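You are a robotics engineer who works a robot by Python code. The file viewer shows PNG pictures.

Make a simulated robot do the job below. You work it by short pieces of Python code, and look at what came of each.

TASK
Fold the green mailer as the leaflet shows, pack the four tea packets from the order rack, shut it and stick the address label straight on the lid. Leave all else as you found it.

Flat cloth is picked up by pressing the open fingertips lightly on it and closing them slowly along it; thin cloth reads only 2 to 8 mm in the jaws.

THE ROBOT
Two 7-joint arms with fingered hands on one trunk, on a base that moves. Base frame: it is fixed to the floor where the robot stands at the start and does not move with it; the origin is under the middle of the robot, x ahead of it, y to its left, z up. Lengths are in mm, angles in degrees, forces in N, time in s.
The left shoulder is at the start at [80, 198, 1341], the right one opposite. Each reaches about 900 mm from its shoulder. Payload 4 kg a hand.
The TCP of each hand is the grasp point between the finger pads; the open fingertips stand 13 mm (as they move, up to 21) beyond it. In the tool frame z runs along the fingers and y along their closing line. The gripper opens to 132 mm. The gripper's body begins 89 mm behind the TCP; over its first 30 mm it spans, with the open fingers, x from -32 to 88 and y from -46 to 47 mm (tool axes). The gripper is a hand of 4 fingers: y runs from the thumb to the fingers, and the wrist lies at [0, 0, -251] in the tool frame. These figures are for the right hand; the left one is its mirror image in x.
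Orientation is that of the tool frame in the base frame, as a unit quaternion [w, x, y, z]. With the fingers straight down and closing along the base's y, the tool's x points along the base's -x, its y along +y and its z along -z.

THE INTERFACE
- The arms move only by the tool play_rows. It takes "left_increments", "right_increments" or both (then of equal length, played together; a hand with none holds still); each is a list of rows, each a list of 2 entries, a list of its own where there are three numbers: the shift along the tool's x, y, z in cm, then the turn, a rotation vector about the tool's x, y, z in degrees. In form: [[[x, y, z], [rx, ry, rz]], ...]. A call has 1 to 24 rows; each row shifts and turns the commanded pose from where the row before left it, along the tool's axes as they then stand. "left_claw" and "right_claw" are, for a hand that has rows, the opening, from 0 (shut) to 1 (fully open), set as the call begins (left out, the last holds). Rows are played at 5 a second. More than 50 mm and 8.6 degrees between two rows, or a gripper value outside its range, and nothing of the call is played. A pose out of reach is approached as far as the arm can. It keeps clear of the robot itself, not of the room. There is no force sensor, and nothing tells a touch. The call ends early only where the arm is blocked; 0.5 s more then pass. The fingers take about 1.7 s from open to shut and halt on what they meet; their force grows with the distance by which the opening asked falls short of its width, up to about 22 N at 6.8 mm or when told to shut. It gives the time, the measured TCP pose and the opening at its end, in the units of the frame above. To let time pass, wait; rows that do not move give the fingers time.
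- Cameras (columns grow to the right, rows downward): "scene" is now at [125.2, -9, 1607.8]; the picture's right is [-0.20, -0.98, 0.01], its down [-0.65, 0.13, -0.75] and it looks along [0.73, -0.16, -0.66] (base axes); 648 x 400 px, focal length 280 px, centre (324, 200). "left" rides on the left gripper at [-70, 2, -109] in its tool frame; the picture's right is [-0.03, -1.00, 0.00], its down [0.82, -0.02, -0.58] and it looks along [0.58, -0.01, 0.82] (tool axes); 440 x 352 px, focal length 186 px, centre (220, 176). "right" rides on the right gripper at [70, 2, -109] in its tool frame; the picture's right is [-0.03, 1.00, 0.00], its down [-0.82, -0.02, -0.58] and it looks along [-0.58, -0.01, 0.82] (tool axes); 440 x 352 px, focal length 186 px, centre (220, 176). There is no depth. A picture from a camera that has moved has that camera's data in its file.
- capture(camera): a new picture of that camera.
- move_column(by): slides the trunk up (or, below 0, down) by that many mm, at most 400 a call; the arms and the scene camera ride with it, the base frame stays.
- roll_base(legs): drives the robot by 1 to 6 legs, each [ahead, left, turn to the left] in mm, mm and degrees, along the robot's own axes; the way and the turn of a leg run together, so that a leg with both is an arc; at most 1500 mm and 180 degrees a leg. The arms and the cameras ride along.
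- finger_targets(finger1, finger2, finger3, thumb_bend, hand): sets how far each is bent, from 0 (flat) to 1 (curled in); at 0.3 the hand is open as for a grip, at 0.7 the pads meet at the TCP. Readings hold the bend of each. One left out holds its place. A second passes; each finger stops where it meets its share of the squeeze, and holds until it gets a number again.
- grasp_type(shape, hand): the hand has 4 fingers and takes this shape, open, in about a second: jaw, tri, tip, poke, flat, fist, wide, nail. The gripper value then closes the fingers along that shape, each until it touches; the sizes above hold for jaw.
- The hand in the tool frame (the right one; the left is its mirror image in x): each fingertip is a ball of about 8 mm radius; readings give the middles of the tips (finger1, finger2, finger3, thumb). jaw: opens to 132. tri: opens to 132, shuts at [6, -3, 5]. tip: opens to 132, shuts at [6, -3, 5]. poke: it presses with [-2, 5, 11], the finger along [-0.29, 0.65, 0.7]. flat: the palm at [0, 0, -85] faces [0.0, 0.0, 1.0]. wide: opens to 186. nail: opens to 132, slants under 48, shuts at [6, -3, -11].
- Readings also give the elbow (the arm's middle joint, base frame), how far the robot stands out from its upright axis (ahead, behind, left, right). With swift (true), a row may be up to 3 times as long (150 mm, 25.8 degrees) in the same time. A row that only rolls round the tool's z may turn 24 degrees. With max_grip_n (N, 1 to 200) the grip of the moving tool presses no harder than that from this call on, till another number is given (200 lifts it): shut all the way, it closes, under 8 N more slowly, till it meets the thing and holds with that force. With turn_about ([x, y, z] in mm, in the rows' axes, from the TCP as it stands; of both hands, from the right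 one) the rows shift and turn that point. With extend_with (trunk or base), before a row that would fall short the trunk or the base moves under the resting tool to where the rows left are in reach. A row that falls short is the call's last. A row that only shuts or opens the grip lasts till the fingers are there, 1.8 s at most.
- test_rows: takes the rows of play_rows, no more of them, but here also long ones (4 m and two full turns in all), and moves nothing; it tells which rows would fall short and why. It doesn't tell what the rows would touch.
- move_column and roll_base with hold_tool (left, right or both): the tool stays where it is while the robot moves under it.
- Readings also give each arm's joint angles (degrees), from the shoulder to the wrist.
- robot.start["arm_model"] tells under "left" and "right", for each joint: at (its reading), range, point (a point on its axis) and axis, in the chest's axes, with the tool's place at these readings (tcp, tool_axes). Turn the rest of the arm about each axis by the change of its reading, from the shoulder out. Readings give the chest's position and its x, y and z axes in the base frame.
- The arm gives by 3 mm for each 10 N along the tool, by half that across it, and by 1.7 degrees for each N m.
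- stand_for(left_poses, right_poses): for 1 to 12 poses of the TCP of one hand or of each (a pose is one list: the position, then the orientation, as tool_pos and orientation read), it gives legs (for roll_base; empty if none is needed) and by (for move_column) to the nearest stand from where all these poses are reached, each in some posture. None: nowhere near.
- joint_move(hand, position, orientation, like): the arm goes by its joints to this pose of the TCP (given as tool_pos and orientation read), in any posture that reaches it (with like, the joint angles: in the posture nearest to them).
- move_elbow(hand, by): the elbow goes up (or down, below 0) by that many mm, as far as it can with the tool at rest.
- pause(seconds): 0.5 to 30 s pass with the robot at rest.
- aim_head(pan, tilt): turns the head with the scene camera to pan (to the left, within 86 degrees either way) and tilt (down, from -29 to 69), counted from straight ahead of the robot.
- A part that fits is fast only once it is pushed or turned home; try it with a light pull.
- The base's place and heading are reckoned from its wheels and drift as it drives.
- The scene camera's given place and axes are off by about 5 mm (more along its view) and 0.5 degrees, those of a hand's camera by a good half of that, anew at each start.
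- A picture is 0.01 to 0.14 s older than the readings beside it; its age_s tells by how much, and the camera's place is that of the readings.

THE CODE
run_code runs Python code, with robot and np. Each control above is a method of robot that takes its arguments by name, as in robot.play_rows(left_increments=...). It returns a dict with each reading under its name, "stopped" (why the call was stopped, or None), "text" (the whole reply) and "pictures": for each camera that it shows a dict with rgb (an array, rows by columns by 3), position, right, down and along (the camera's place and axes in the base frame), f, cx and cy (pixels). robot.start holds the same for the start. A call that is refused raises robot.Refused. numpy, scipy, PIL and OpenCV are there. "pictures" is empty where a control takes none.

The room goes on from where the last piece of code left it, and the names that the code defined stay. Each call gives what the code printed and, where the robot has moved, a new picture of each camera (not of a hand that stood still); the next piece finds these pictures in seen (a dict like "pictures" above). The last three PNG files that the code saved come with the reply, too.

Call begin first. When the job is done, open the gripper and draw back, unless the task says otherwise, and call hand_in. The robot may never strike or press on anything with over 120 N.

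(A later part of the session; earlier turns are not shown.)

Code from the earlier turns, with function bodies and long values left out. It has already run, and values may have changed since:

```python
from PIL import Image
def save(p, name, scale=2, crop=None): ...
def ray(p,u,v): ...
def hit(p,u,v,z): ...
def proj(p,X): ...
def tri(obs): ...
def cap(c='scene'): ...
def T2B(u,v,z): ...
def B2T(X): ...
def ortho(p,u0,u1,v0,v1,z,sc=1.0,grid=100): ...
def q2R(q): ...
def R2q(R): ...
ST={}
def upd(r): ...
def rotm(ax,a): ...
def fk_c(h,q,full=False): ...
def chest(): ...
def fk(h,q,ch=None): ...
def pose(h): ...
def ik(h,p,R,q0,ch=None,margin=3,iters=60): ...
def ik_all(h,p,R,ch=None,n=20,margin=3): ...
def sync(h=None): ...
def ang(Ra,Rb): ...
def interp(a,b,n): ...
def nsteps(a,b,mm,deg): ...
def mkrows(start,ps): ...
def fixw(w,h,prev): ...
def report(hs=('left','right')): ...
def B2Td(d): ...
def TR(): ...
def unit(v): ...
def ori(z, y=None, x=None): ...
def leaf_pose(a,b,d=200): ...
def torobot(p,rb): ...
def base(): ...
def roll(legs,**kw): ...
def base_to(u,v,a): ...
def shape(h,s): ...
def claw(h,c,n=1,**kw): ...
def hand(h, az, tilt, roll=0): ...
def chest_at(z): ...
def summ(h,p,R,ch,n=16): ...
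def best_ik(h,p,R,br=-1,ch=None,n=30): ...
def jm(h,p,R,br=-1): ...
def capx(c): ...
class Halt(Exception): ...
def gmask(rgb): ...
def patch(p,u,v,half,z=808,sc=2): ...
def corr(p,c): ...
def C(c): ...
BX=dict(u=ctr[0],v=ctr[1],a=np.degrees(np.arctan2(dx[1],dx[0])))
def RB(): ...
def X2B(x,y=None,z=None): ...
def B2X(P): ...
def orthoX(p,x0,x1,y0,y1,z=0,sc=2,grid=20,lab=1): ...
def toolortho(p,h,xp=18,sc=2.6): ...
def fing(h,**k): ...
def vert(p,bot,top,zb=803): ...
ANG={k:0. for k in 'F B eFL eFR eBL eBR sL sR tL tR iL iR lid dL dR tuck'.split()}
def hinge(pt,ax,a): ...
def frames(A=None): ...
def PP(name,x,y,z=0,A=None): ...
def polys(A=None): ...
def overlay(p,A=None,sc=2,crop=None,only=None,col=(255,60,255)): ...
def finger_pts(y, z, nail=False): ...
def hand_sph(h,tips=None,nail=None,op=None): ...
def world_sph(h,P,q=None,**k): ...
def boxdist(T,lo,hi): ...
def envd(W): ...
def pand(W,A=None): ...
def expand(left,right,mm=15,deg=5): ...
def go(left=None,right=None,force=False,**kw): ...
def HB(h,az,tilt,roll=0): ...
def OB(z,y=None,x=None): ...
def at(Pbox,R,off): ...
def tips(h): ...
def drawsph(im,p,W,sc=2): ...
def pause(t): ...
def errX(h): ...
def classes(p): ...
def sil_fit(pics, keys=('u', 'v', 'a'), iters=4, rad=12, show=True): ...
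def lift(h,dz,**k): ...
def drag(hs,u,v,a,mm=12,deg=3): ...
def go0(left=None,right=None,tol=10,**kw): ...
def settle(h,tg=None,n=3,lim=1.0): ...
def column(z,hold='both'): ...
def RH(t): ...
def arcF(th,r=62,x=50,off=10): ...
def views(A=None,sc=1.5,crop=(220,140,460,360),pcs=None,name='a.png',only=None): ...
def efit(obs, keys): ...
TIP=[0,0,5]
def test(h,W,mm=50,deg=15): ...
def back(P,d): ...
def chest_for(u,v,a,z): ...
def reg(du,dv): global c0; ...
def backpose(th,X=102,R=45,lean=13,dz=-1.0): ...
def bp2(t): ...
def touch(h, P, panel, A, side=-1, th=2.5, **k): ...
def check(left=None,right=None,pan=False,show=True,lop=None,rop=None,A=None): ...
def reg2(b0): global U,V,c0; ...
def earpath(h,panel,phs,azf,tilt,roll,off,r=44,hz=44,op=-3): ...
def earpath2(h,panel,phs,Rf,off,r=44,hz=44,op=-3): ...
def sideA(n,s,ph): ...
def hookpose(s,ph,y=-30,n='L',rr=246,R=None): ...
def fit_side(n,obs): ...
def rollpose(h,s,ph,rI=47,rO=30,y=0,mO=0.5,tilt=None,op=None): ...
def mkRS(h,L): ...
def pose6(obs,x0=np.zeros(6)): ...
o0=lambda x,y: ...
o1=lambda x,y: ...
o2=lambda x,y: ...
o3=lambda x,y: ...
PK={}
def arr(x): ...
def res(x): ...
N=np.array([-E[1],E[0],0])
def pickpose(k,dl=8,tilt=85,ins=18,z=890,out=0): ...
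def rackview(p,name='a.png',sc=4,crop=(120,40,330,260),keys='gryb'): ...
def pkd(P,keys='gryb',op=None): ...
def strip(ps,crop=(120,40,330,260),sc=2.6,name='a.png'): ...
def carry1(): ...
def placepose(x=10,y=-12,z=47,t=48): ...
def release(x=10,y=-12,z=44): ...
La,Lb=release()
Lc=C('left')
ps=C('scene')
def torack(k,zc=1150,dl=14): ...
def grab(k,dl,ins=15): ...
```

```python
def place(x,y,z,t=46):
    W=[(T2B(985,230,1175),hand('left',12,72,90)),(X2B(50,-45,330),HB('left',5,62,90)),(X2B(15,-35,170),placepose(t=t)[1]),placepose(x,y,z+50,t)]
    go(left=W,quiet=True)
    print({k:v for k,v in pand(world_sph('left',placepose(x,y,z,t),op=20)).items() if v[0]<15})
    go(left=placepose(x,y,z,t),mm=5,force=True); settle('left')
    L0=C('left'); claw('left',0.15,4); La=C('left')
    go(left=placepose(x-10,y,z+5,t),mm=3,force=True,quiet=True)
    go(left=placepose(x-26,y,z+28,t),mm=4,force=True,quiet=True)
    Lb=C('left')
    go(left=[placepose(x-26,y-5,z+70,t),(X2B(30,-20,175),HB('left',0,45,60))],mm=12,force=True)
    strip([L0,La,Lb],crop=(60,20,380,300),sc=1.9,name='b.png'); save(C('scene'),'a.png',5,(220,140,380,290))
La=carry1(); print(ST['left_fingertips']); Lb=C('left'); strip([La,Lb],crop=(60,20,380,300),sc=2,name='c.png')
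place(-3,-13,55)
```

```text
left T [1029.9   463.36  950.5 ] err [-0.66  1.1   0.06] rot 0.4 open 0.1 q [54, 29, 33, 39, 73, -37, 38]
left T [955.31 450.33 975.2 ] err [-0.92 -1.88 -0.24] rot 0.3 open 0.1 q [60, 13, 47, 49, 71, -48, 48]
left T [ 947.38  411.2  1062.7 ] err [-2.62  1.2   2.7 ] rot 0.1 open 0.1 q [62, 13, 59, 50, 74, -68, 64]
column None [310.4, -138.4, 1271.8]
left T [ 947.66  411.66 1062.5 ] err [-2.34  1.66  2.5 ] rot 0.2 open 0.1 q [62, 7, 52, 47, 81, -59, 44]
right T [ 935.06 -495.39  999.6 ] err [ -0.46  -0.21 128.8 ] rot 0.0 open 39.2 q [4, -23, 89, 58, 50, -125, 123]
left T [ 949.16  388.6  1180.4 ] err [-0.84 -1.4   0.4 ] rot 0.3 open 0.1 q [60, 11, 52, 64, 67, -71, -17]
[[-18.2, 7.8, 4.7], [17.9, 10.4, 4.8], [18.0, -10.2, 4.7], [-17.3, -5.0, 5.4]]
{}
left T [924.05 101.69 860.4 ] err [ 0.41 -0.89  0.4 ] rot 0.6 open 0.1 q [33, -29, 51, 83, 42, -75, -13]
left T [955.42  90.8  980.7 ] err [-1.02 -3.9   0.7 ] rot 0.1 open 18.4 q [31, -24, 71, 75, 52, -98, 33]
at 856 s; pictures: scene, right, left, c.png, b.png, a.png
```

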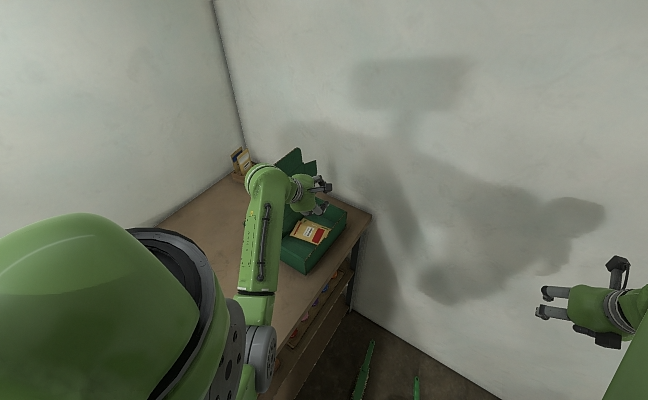

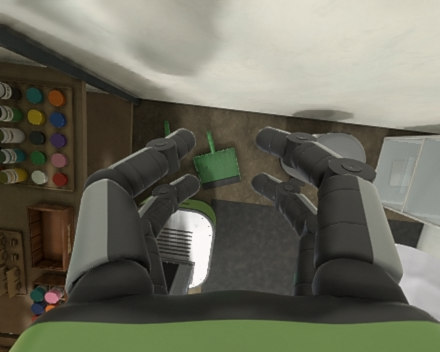

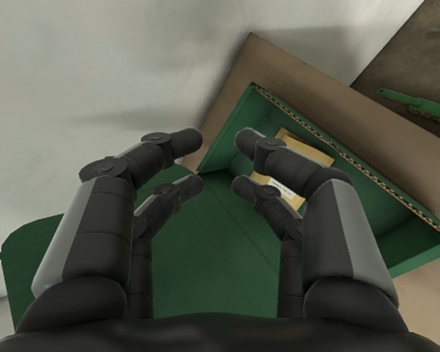

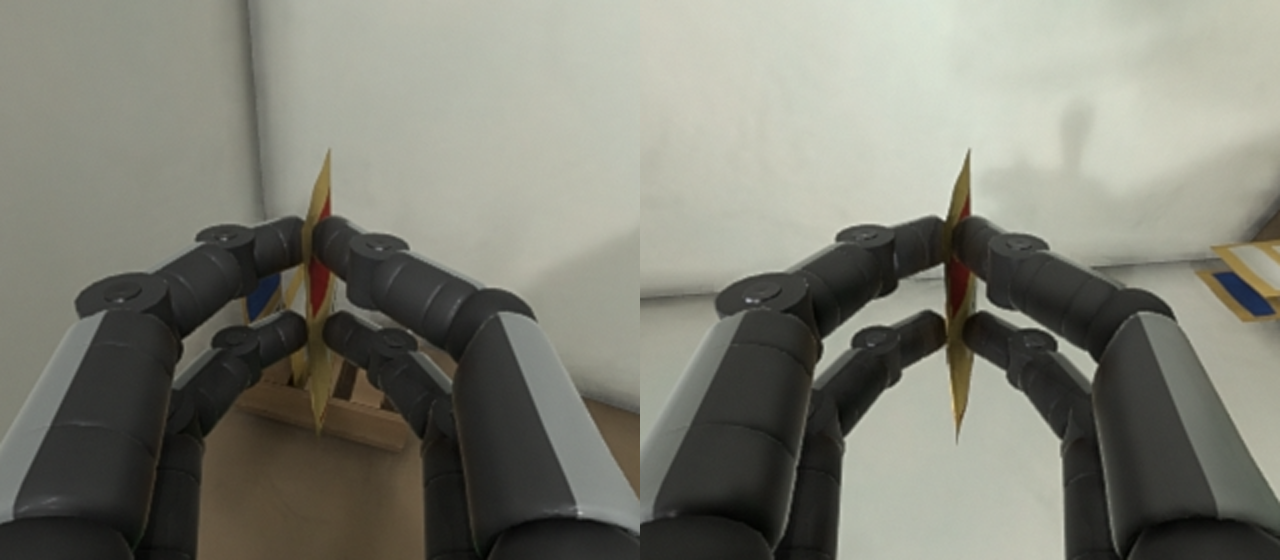

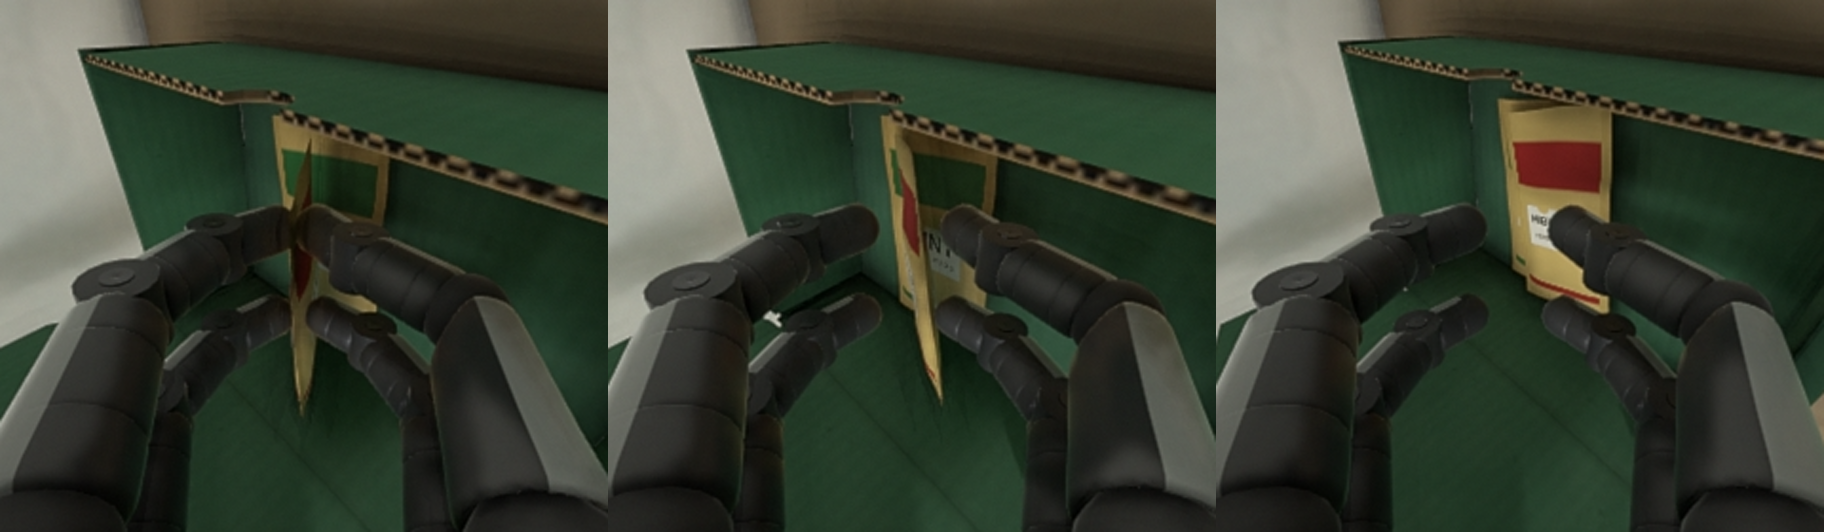

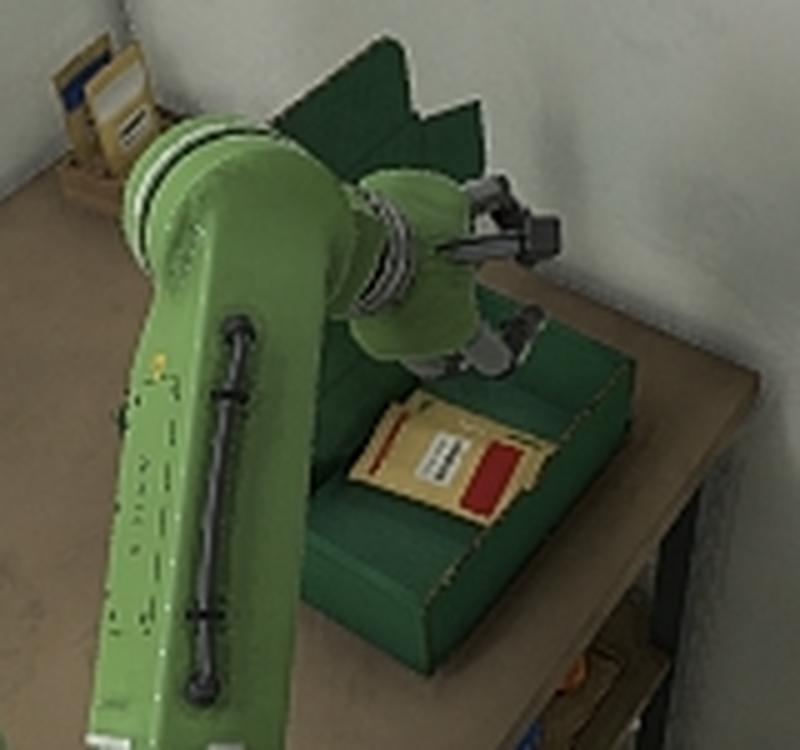

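```python
L0=torack('y',zc=1120,dl=16); print(pkd(pickpose('y',16,ins=15),'yb')); check(left=[pickpose('y',16,ins=15),pickpose('y',16,ins=15,z=950)])
```

```text
check {} ik {'left': 0.3} {'left': [61, 12, 43, 48, 82, -56, 40]}
left T [ 948.81  409.41 1040.7 ] err [-1.19 -0.59  0.7 ] rot 0.4 open 18.4 q [62, 8, 46, 49, 82, -57, 40]
column None [310.4, -139.3, 1138.7]
left T [ 948.79  411.13 1040.4 ] err [-1.21  1.13  0.4 ] rot 0.3 open 18.4 q [62, 13, 55, 53, 73, -68, 64]
right T [ 935.44 -494.74  848.6 ] err [   0.39    0.66 -151.  ] rot 0.0 open 39.2 q [4, -22, 84, 62, 49, -124, 122]
check {} ik {'left': 0.0} {'left': [62, 25, 33, 43, 79, -47, 38]}
left T [955.76 482.25 939.1 ] err [-0.61 -0.85 -1.34] rot 0.2 open 16.7 q [62, 22, 36, 46, 78, -48, 40]
elbow [575. 113. 924.]
left T [984.9  483.73 890.8 ] err [-1.2  -3.39  0.36] rot 0.3 open 16.7 q [60, 29, 25, 41, 85, -42, 27]
elbow [591. 124. 924.] [310.6, -139.3, 1138.7]
{'y': 3.6, 'b': 5.5, 'rack': 19.7, 'back': 51}
check {'l.rack': -10} ik {'left': 0.3} {'left': [57, 41, 24, 31, 81, -39, 29]}
at 872 s; pictures: scene, right, left, a.png
```

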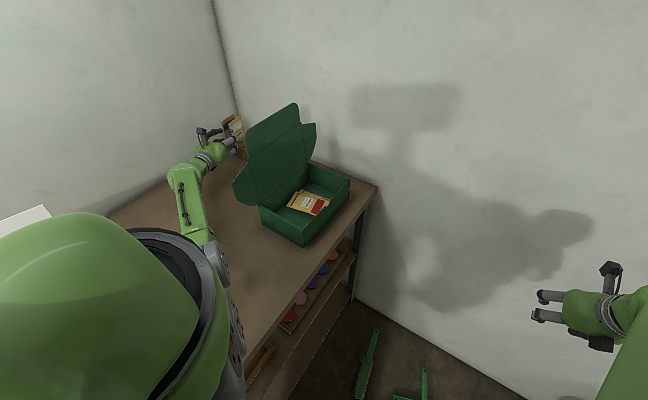

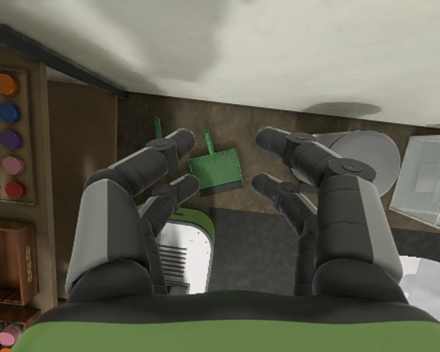

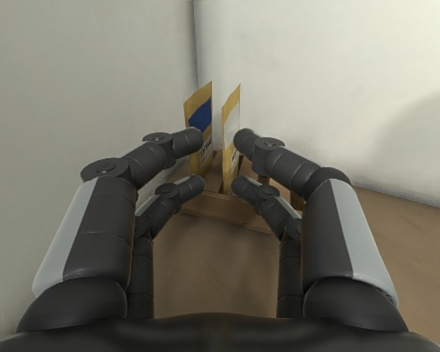

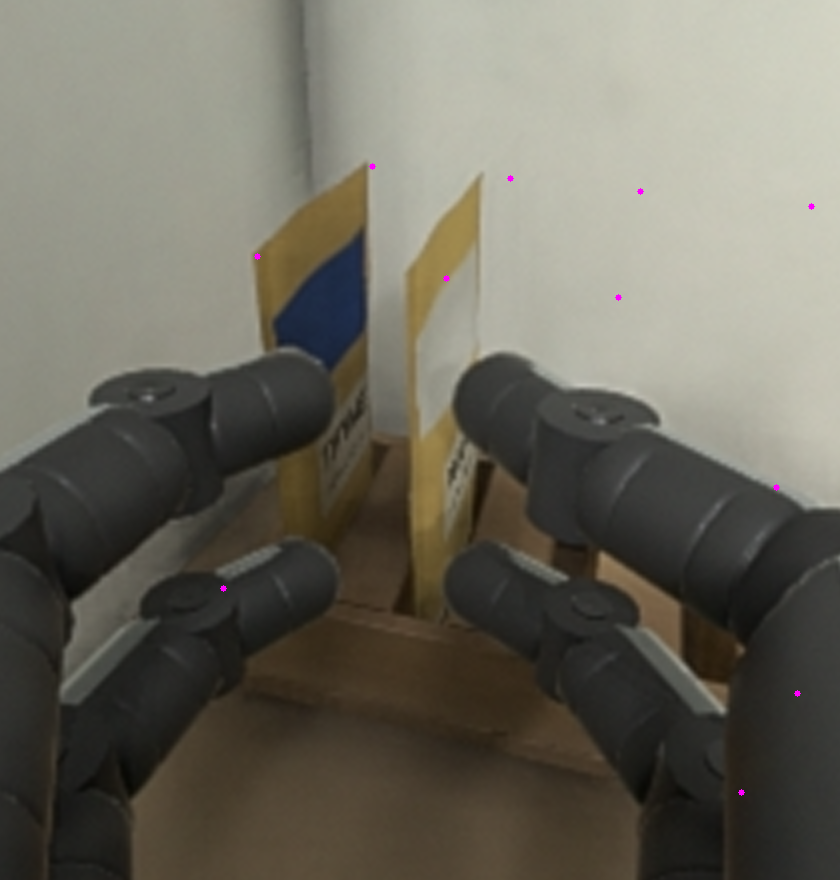

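```python
for k in ('yL','yR'): PK[k]=PK[k]+N*4.0
grab('y',17)
```

```text
{'y': 3.5, 'b': 1.7, 'rack': 19.7, 'back': 48}
left T [999.86 493.43 889.7 ] err [-0.61  0.42 -0.74] rot 0.5 open 16.7 q [59, 34, 22, 38, 85, -39, 24]
left T [1026.51  498.66  889.9 ] err [ 1.26  2.3  -0.54] rot 0.2 open 16.7 q [56, 43, 14, 33, 90, -36, 17]
0.2 [[-17.9, 8.4, 5.2], [18.3, 9.8, 5.1], [18.3, -9.7, 6.4], [-19.2, -4.9, 4.8]] [-0.23  0.6  -0.24]
left T [1024.34  496.21  910.6 ] err [-0.91 -0.15  0.16] rot 0.3 open 0.2 q [57, 39, 20, 35, 84, -37, 24]
at 882 s; pictures: scene, left, a.png
```

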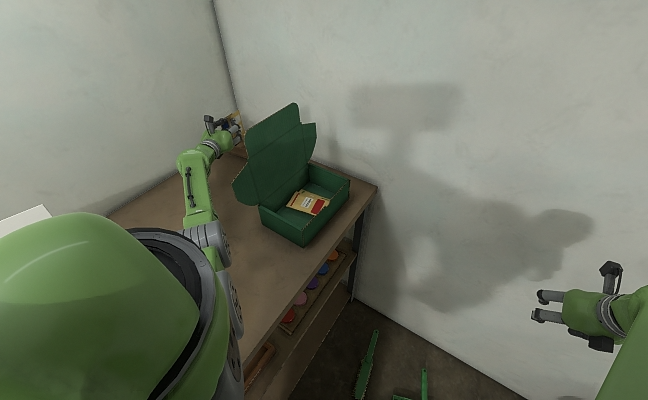

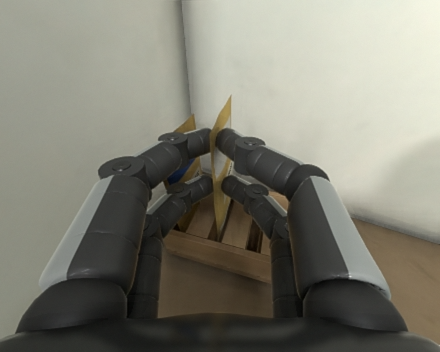

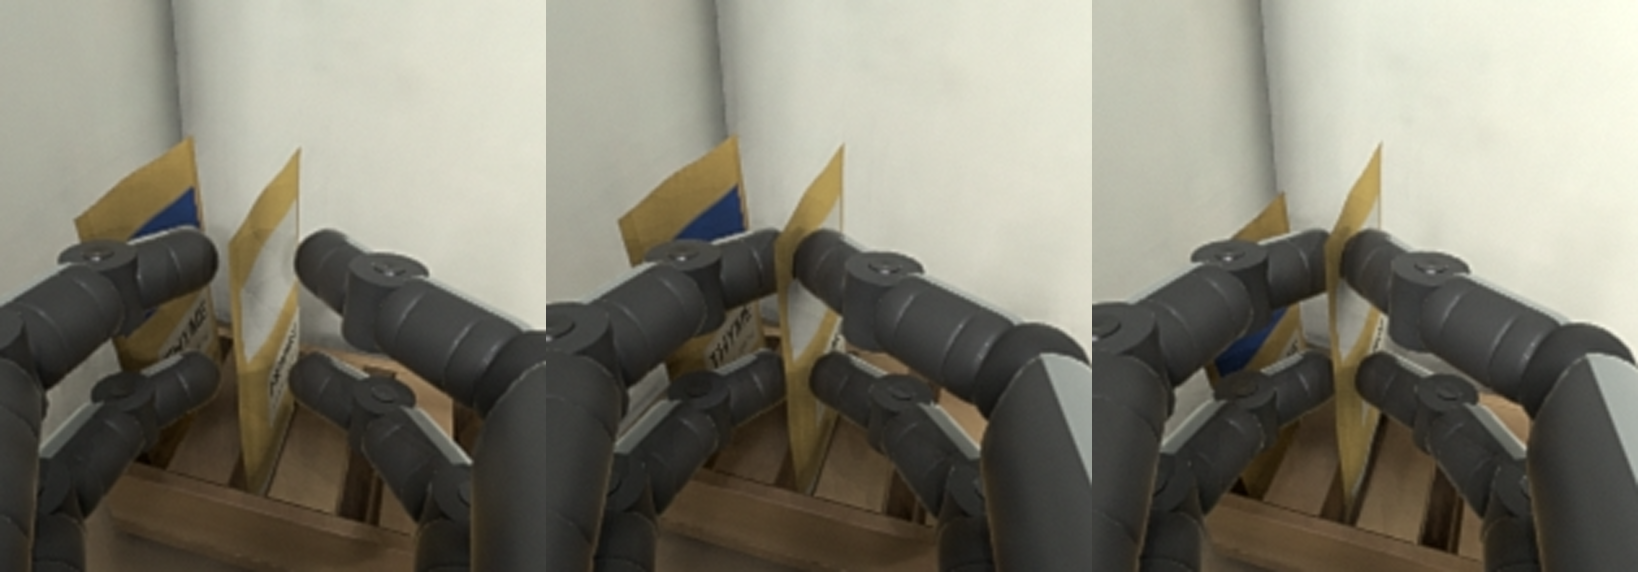

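```python
La=carry1(); print(ST['left_fingertips'])
place(-14,-13,62)
import shutil; shutil.copy('a.png','c.png')
L0=torack('b',zc=1080,dl=20); print(pkd(pickpose('b',20,ins=15),'b')); check(left=[pickpose('b',20,ins=15),pickpose('b',20,ins=15,z=950)]); test('left',[pickpose('b',20,ins=15),pickpose('b',20,ins=15,z=950)])
```

```text
left T [1024.75  497.01  950.7 ] err [-0.5   0.64  0.26] rot 0.4 open 0.2 q [57, 37, 27, 34, 77, -38, 33]
left T [949.32 485.47 976.  ] err [-1.6  -0.85  0.56] rot 0.4 open 0.2 q [63, 20, 43, 45, 74, -50, 46]
left T [ 953.06  408.17 1061.  ] err [ 3.06 -1.83  1.  ] rot 0.3 open 0.2 q [61, 14, 59, 50, 73, -69, 65]
column None [310.8, -139.3, 1272.1]
left T [ 952.36  408.28 1060.  ] err [ 2.36 -1.72  0.  ] rot 0.3 open 0.2 q [62, 7, 52, 46, 81, -58, 43]
right T [ 937.1  -495.14  990.1 ] err [  1.66  -0.4  141.5 ] rot 0.0 open 39.2 q [4, -23, 88, 59, 49, -124, 122]
left T [ 950.11  391.03 1177.8 ] err [ 0.11  1.03 -2.2 ] rot 0.2 open 0.2 q [60, 12, 52, 64, 67, -71, -17]
[[-17.9, 8.4, 5.2], [18.3, 9.8, 5.1], [18.3, -9.7, 6.4], [-19.2, -4.9, 4.8]]
{'tL': (10.9, 24), 'iL': (10.9, 24)}
left T [912.74 102.08 867.6 ] err [ 0.09 -0.79  0.6 ] rot 0.5 open 0.2 q [34, -30, 52, 85, 43, -78, -12]
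left T [955.04  93.87 980.6 ] err [-1.41 -0.83  0.6 ] rot 0.4 open 19.8 q [32, -24, 71, 74, 53, -98, 32]
check {} ik {'left': 0.3} {'left': [61, 12, 43, 48, 82, -56, 40]}
left T [ 949.38  407.96 1038.1 ] err [-0.62 -2.04 -1.9 ] rot 0.3 open 19.8 q [62, 8, 47, 49, 82, -57, 41]
column None [309.6, -139.0, 1136.9]
left T [ 949.2  408.2 1039.3] err [-0.8 -1.8 -0.7] rot 0.4 open 19.8 q [62, 13, 56, 53, 74, -68, 64]
right T [ 935.21 -496.27  839.1 ] err [  -1.89   -1.14 -151.  ] rot 0.0 open 39.2 q [4, -23, 83, 63, 48, -122, 121]
check {'l.back': 34} ik {'left': 0.0} {'left': [63, 32, 29, 39, 78, -42, 35]}
left T [951.22 519.81 942.1 ] err [-1.07  1.02  1.66] rot 0.2 open 18.1 q [63, 29, 32, 41, 78, -44, 37]
elbow [582. 132. 941.]
left T [980.85 522.14 889.5 ] err [-1.17 -0.66 -0.94] rot 0.2 open 18.1 q [61, 38, 17, 37, 88, -38, 21]
elbow [601. 142. 939.] [310.0, -138.8, 1136.9]
{'b': 2.6, 'rack': 19.9, 'back': 19}
check {'l.back': 25, 'l.rack': -10} ik {'left': 0.3} {'left': [57, 50, 15, 26, 84, -34, 23]}
every row is in reach
at 925 s; pictures: scene, right, left, b.png, c.png, a.png
```

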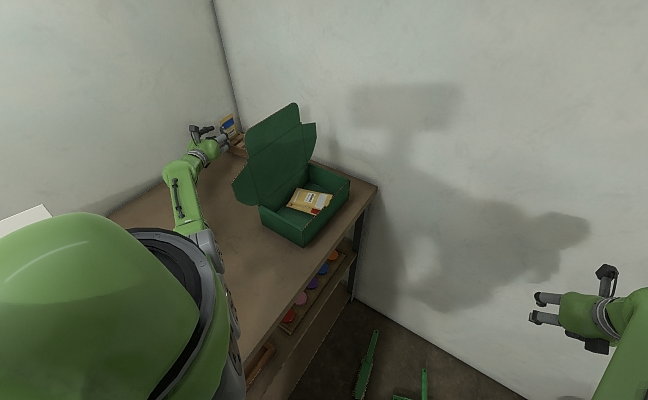

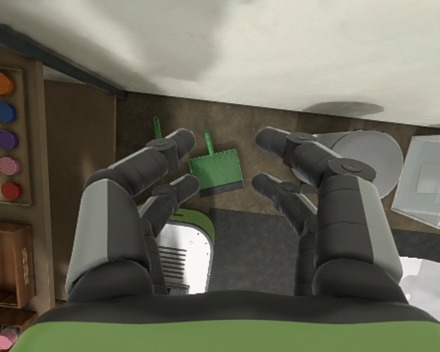

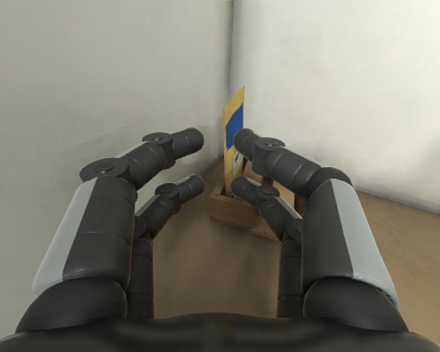

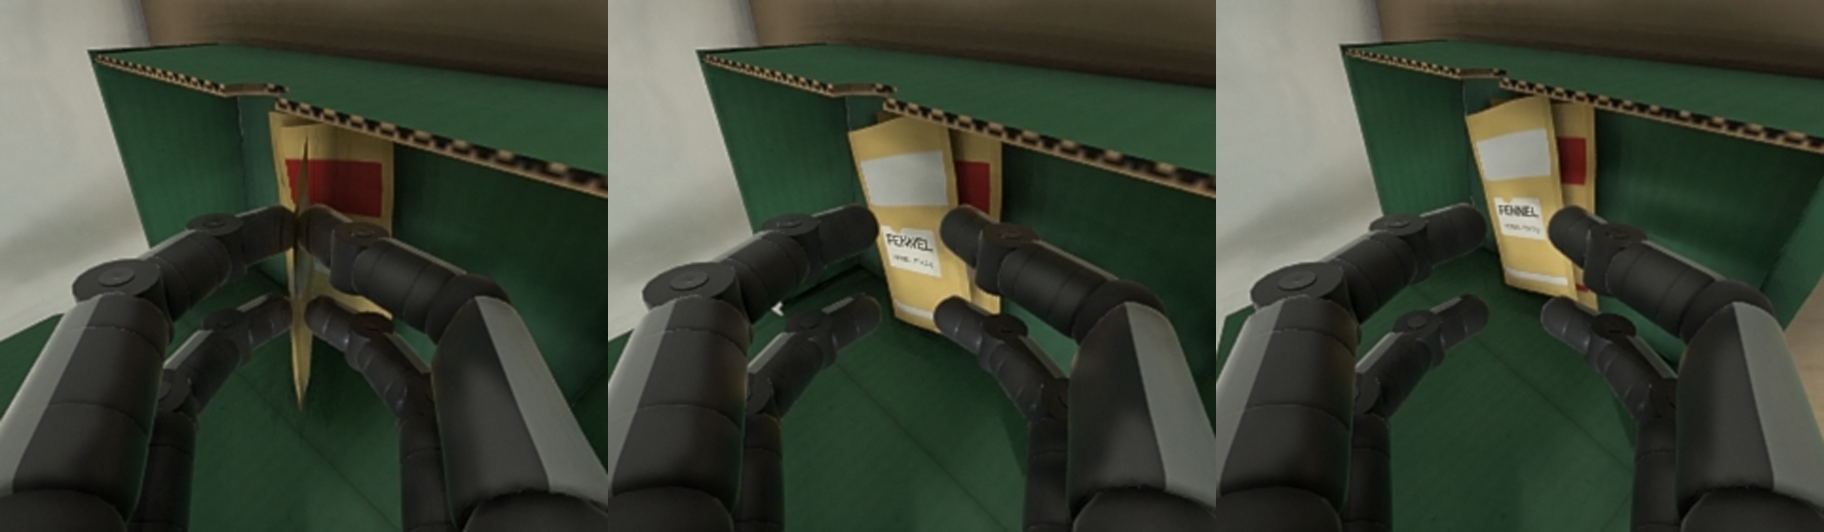

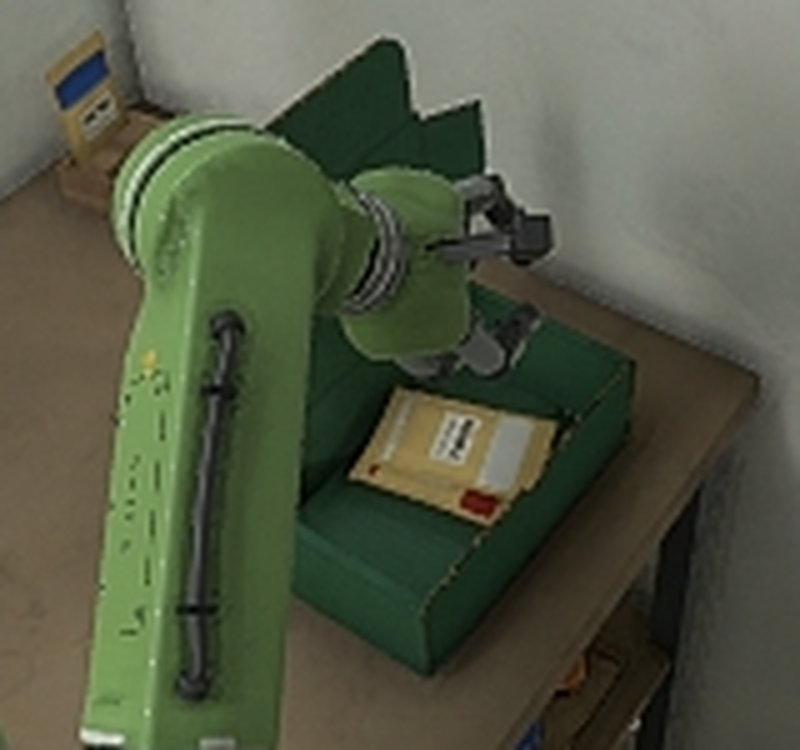

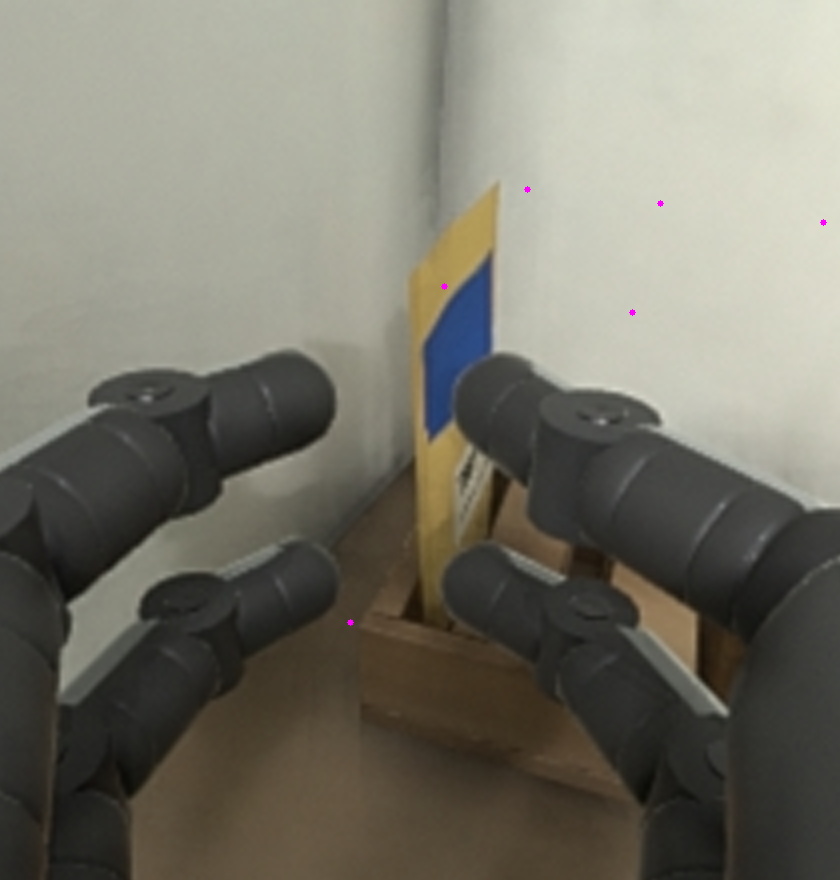

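```python
for k in ('bL','bR'): PK[k]=PK[k]+N*3.5
grab('b',19)
```

```text
{'b': 2.7, 'rack': 19.9, 'back': 15}
left T [997.38 527.66 891.  ] err [ 1.01 -0.7   0.56] rot 0.4 open 18.1 q [60, 45, 11, 33, 92, -37, 15]
left T [1017.31  531.08  889.  ] err [-3.84 -0.63 -1.44] rot 0.2 open 18.1 q [58, 54, 2, 28, 98, -35, 7]
0.0 [[-18.2, 8.6, 4.7], [18.6, 9.8, 5.5], [18.7, -9.8, 5.8], [-18.5, -4.9, 4.9]] [-0.31 -0.54  0.26]
left T [1021.63  533.13  909.2 ] err [ 0.48  1.42 -1.24] rot 0.4 open 0.0 q [58, 53, 6, 29, 94, -35, 12]
at 934 s; pictures: scene, left, a.png
```

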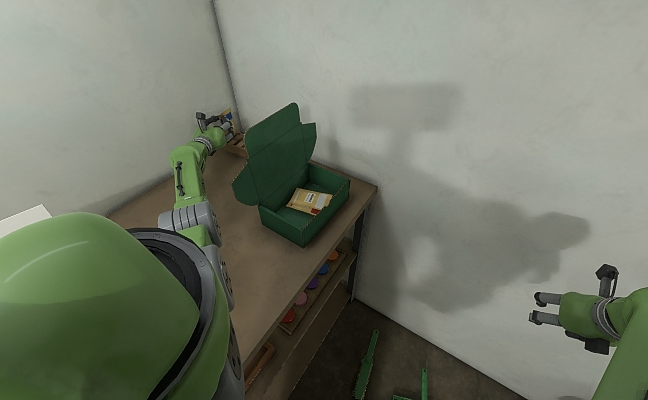

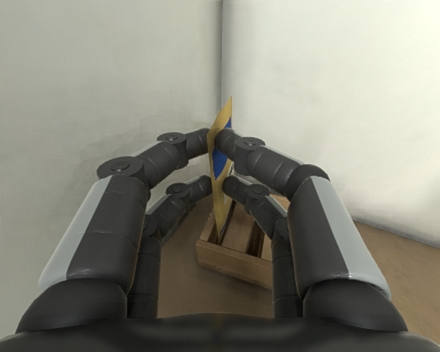

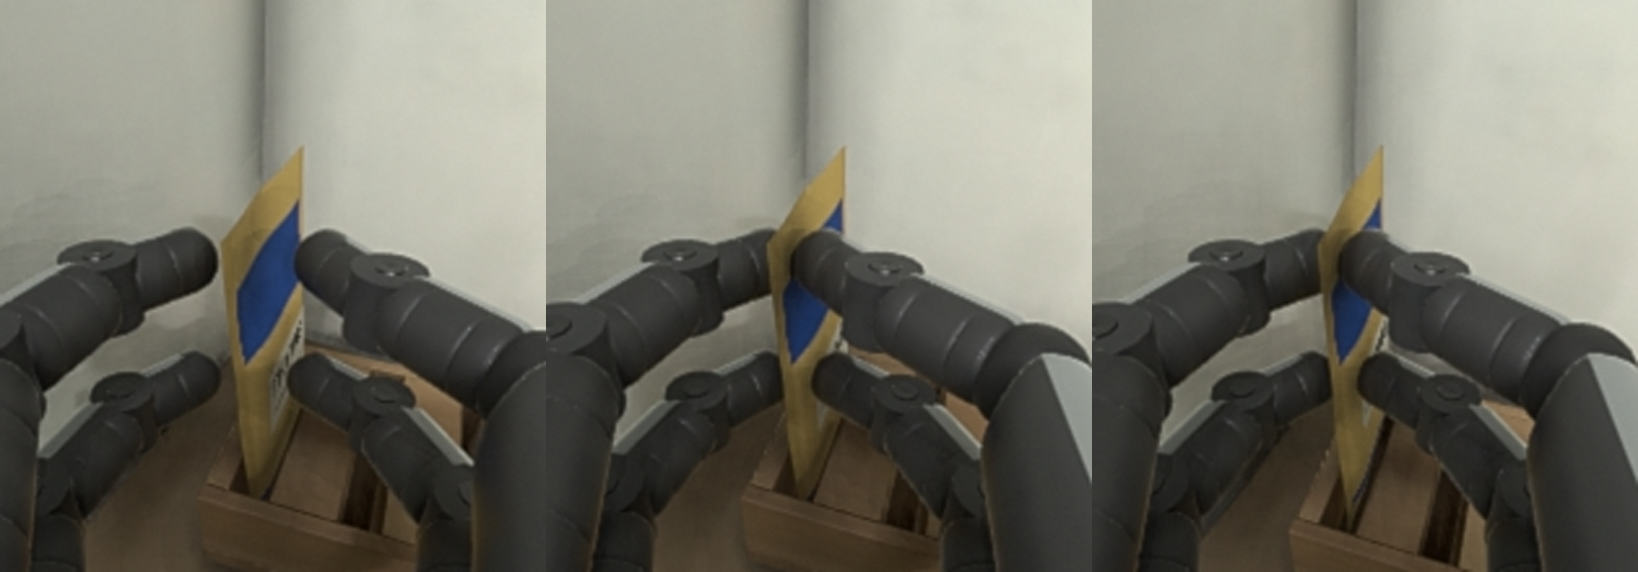

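```python
La=carry1(); print(ST['left_fingertips']); save(La,'c.png',2)
place(-28,-13,64,t=41)
```

```text
left T [1022.    532.28  949.9 ] err [ 0.85  0.57 -0.54] rot 0.4 open 0.0 q [58, 48, 18, 28, 84, -36, 24]
left T [947.49 520.17 976.6 ] err [ 0.66 -1.49  1.16] rot 0.4 open 0.0 q [64, 28, 39, 38, 76, -47, 42]
left T [ 951.11  409.48 1060.6 ] err [ 1.11 -0.52  0.6 ] rot 0.7 open 0.0 q [61, 12, 61, 49, 72, -67, 64]
column None [310.0, -139.5, 1271.4]
left T [ 950.82  409.88 1060.5 ] err [ 0.82 -0.12  0.5 ] rot 0.8 open 0.0 q [61, 6, 53, 46, 80, -57, 43]
right T [ 934.25 -495.98  974.6 ] err [ -0.96   0.29 135.5 ] rot 0.1 open 39.2 q [4, -24, 86, 60, 47, -121, 120]
left T [ 951.42  388.89 1180.6 ] err [ 1.42 -1.11  0.6 ] rot 0.4 open 0.0 q [60, 11, 53, 63, 67, -71, -17]
[[-17.8, 7.8, 5.0], [17.9, 10.1, 7.2], [18.7, -9.8, 5.8], [-18.8, -5.6, 5.5]]
{'eFL': (10.1, 32), 'eBL': (13.8, 23), 'sL': (7.6, 24), 'tL': (3.0, 33), 'iL': (3.0, 33)}
left T [897.93 101.67 870.8 ] err [-0.72 -1.58  1.8 ] rot 0.5 open 0.0 q [34, -32, 57, 84, 43, -84, -8]
left T [958.16  97.39 980.2 ] err [1.72 2.69 0.2 ] rot 0.4 open 19.4 q [32, -25, 73, 72, 52, -97, 32]
at 963 s; pictures: scene, right, left, c.png, b.png, a.png
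```

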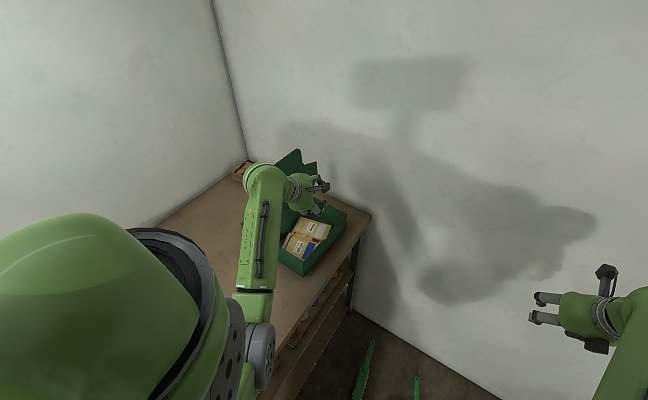

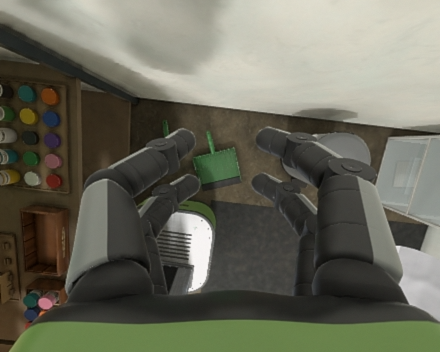

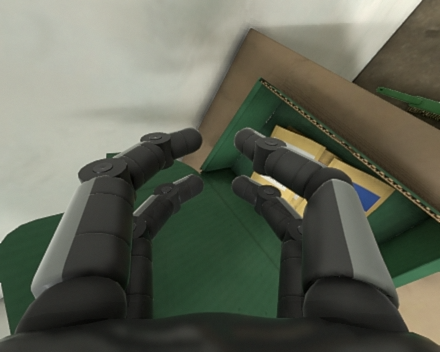

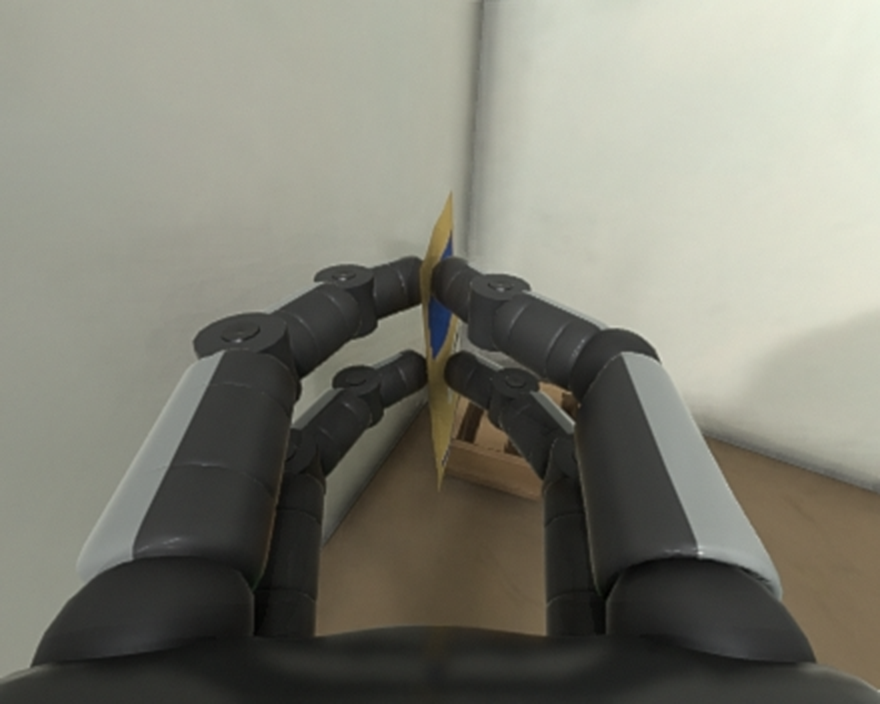

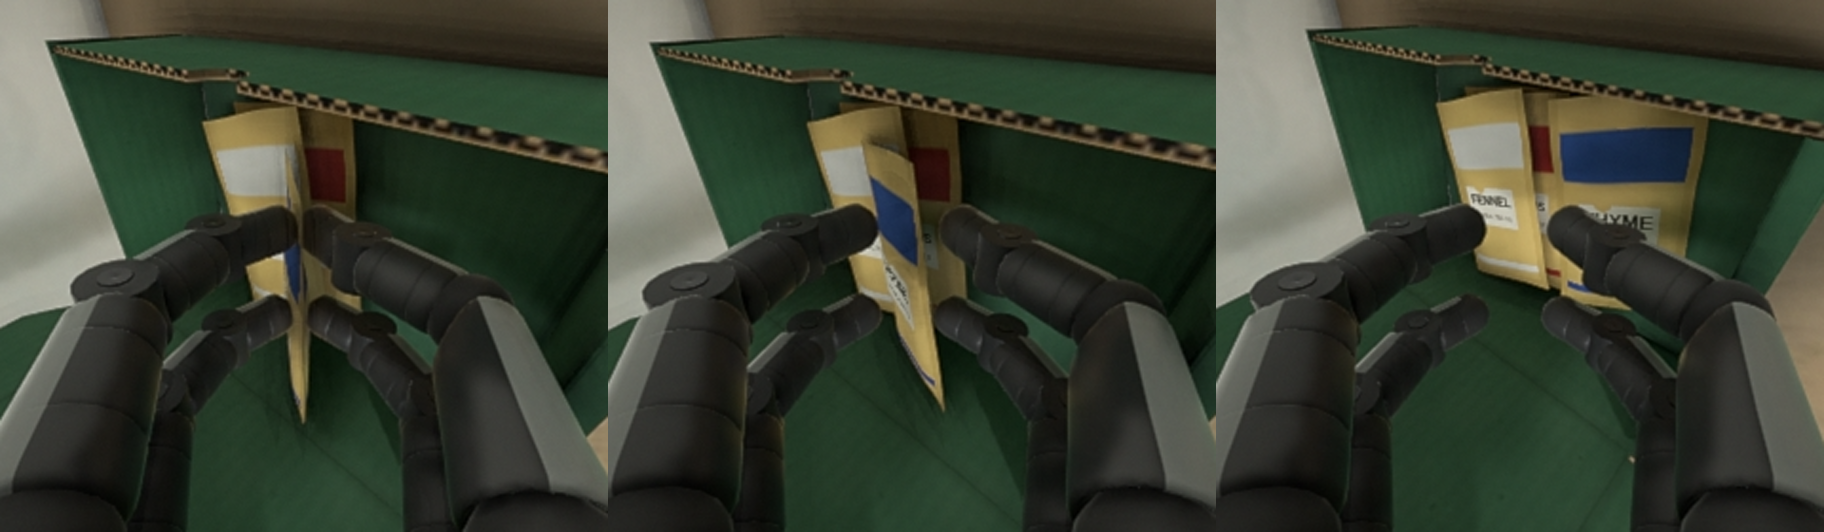

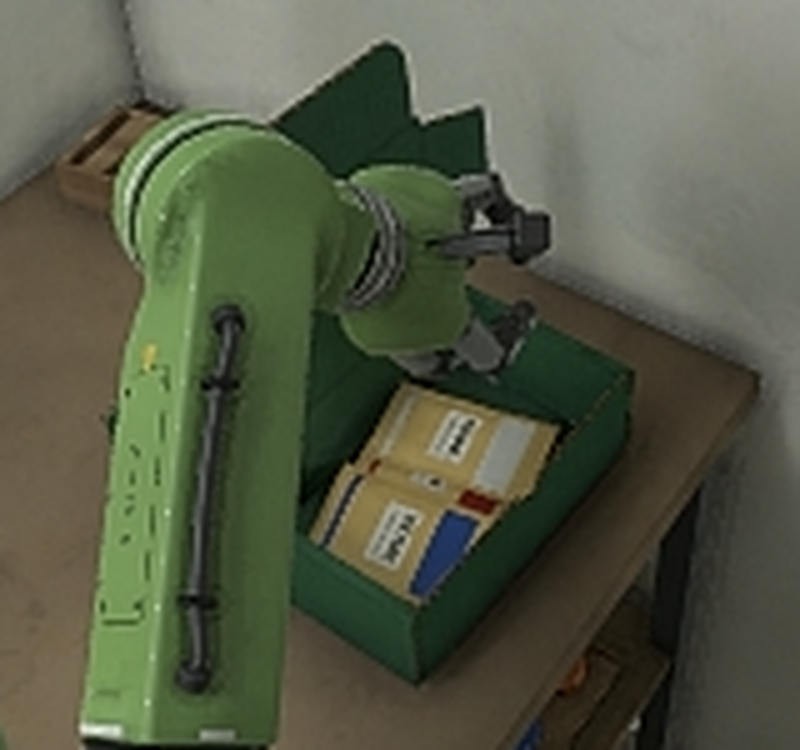

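```python
P=(X2B(45,-25,150),HB('left',5,28,10)); check(left=P,pan=True); go(left=P,lc=0.8); pause(1)
pcs=[C('scene'),C('left')]; sil_fit(pcs,('u','v','a','F','B','lid'),rad=10)
Image.fromarray(overlay(pcs[1],sc=3)).save('a.png')
```

```text
check {} ik {'left': 0.3} {'left': [25, -12, 80, 47, 43, -107, 96]}
left T [973.16  90.27 954.4 ] err [ 1.85  0.96 -0.6 ] rot 0.2 open 104.1 q [25, -14, 82, 48, 43, -107, 96]
fit {'u': 923.1, 'v': 107.3, 'a': -2.8, 'F': 99.1, 'B': 79.5, 'lid': 8.1} n 358 med 0.88
at 967 s; pictures: scene, left, a.png
```

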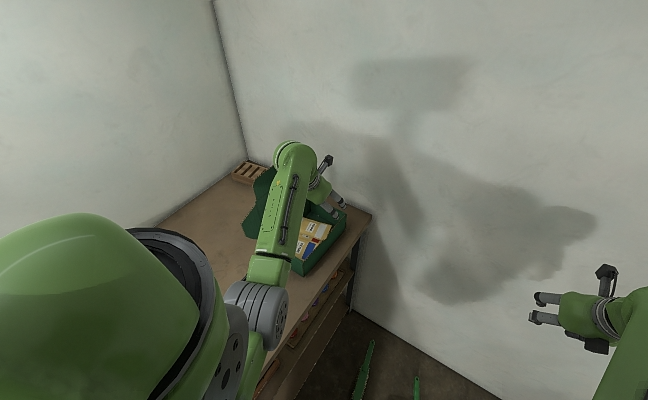

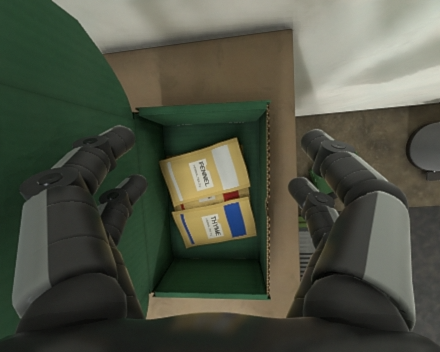

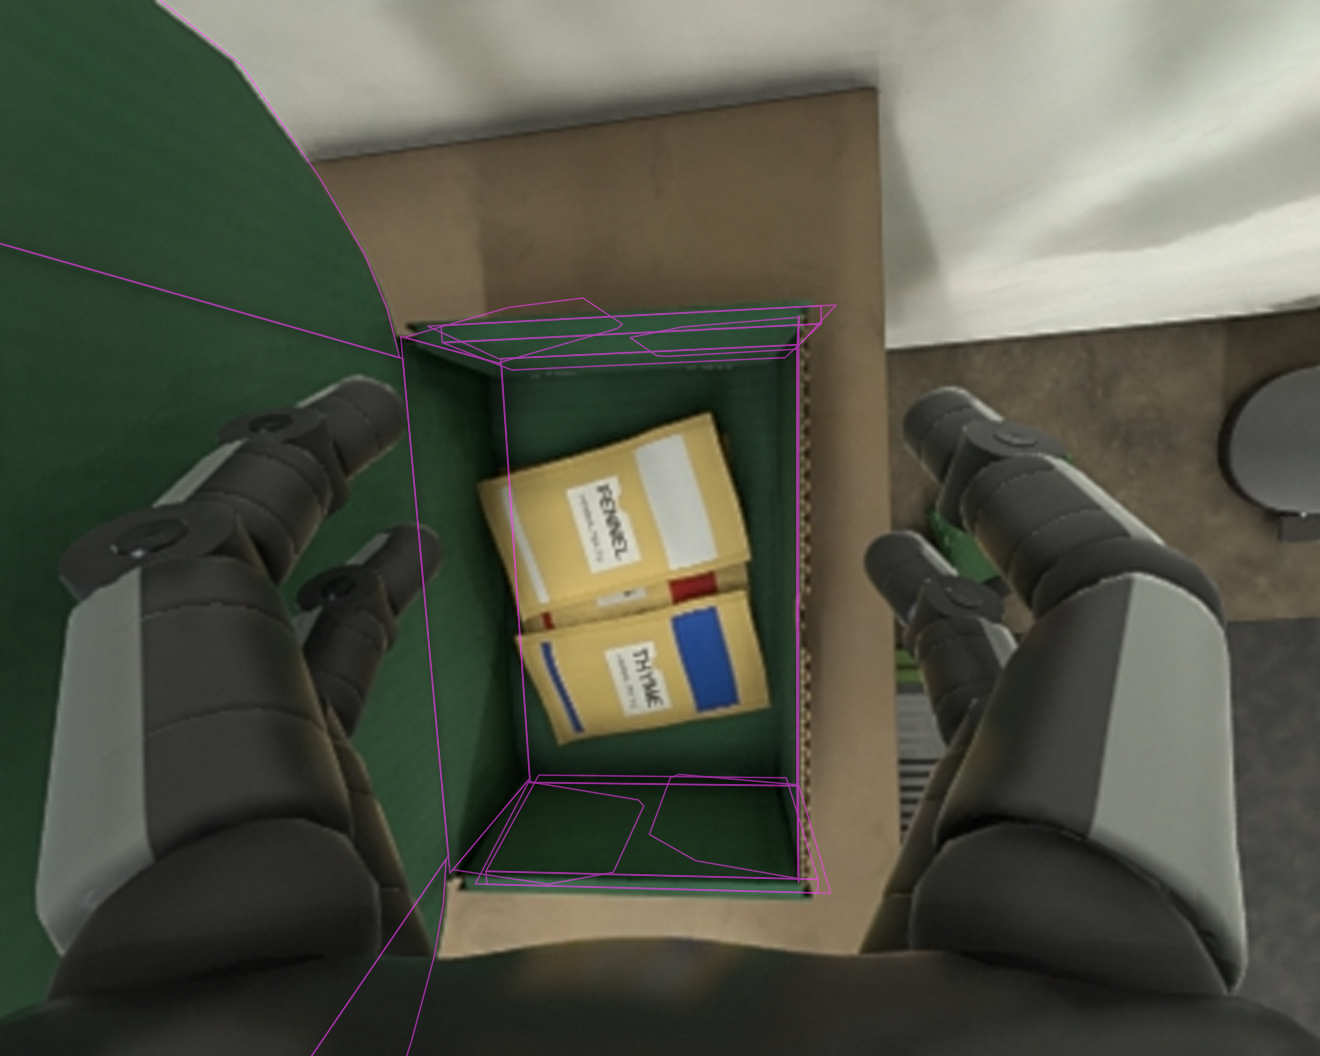

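```python
ANG.update(F=92,B=88,lid=-1); BX.update(v=112); sil_fit(pcs,('u','v','a','lid'),rad=10); BX1=dict(BX)
def holdtuck(h,x=0,r=38,tilt=30,A=None):
    R0=HB(h,0 if h=='left' else 180,tilt,0); T=frames(A)['tuck']
    T0_=np.array([[1,0,0],[0,0,-1],[0,1,0]],float)   # tuck upright
    R=RB()@T[:3,:3]@T0_.T@RB().T@R0
    return at((T@[x,283+r,-1.25,1])[:3],R,TIP)
HT=[0,33,3]   # rear finger tips at bend 0.55
def flappose(n,ph,az=28,tilt=65,r=42,yl=226,A=None,off=10.5):
    h='left' if n=='L' else 'right'; sg=-1 if n=='L' else 1; A={**(A or {}),'d'+n:ph}
    return at(PP('d'+n,sg*(102+r),yl,-off,A),HB(h,az if n=='L' else 180-az,tilt,0),HT)
def allposes():
    L=[('right',holdtuck('right',-10)),('left',flappose('L',0)),('left',flappose('L',90)),('left',flappose('L',137)),
       ('left',holdtuck('left',10)),('right',flappose('R',0)),('right',flappose('R',90)),('right',flappose('R',137)),
       ('right',(X2B(92,0,28),HB('right',180,60,0))),('left',holdtuck('left',10,A={'tuck':105})),('left',(X2B(-10,50,205),HB('left',90,0,90))),('left',(X2B(-10,-55,115),HB('left',90,45,90))),('left',(X2B(-10,-50,85),HB('left',90,20,90)))]
    return L
def evalcfg(bu,bv,hd,z,box):
    old=dict(BX); BX.update(u=box[0],v=box[1],a=box[2]); ch=chest_for(bu,bv,hd,z); out=[]
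    for h,P in allposes():
        sh=fk(h,ST[h+'_joint angles'],ch)[2][1]; w=P[0]-251*P[1][:,2]; d=w-sh
        e=envd(np.vstack([world_sph(h,P,op=60)])); k=min(('leaf','wall','disp','back'),key=lambda k:e[k])
        out.append('%s%d/%d%s'%(h[0],np.hypot(*d[:2]),np.linalg.norm(d),(' %s%d'%(k,e[k]) if e[k]<50 else '')))
    BX.update(old); print((bu,bv,hd,z,box),'|'.join(out))
for cfg in [(370,-305,65,1330,(720,170,-15)),(370,-305,70,1330,(720,150,-10)),(370,-305,60,1330,(720,150,-20)),(370,-305,70,1330,(700,150,-20)),(370,-305,75,1330,(740,160,-15))]: evalcfg(*cfg)
```

```text
fit {'u': 923.6, 'v': 111.9, 'a': -2.3, 'lid': -2.7} n 272 med 0.88
(370, -305, 65, 1330, (720, 170, -15)) r633/635|l403/483 leaf31|l358/443|l373/456|l616/619|r574/631 wall40|r513/575|r498/562|r599/704|l386/528|l623/627|l435/493|l489/530
(370, -305, 70, 1330, (720, 150, -10)) r605/608|l374/459|l337/426|l357/442|l605/608|r573/631 wall30|r514/575|r495/559|r594/700 wall44|l398/537|l625/629|l463/518|l507/546
(370, -305, 60, 1330, (720, 150, -20)) r624/627|l397/478 leaf36|l348/435|l360/445|l597/599|r549/609|r488/552|r475/542|r577/685|l356/507|l597/601|l397/461|l456/500
(370, -305, 70, 1330, (700, 150, -20)) r580/582|l422/499 leaf30|l372/455|l383/464|l619/621|r507/571|r446/516|r433/505|r534/650|l374/519|l616/620|l408/470|l471/513
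(370, -305, 75, 1330, (740, 160, -15)) r599/602|l437/511 leaf47|l395/473|l412/488|l657/660|r560/619 wall20|r500/563|r483/548|r582/690 wall30|l432/562|l668/671|l481/534|l535/573
at 967 s; pictures: none, as the robot has not moved
```

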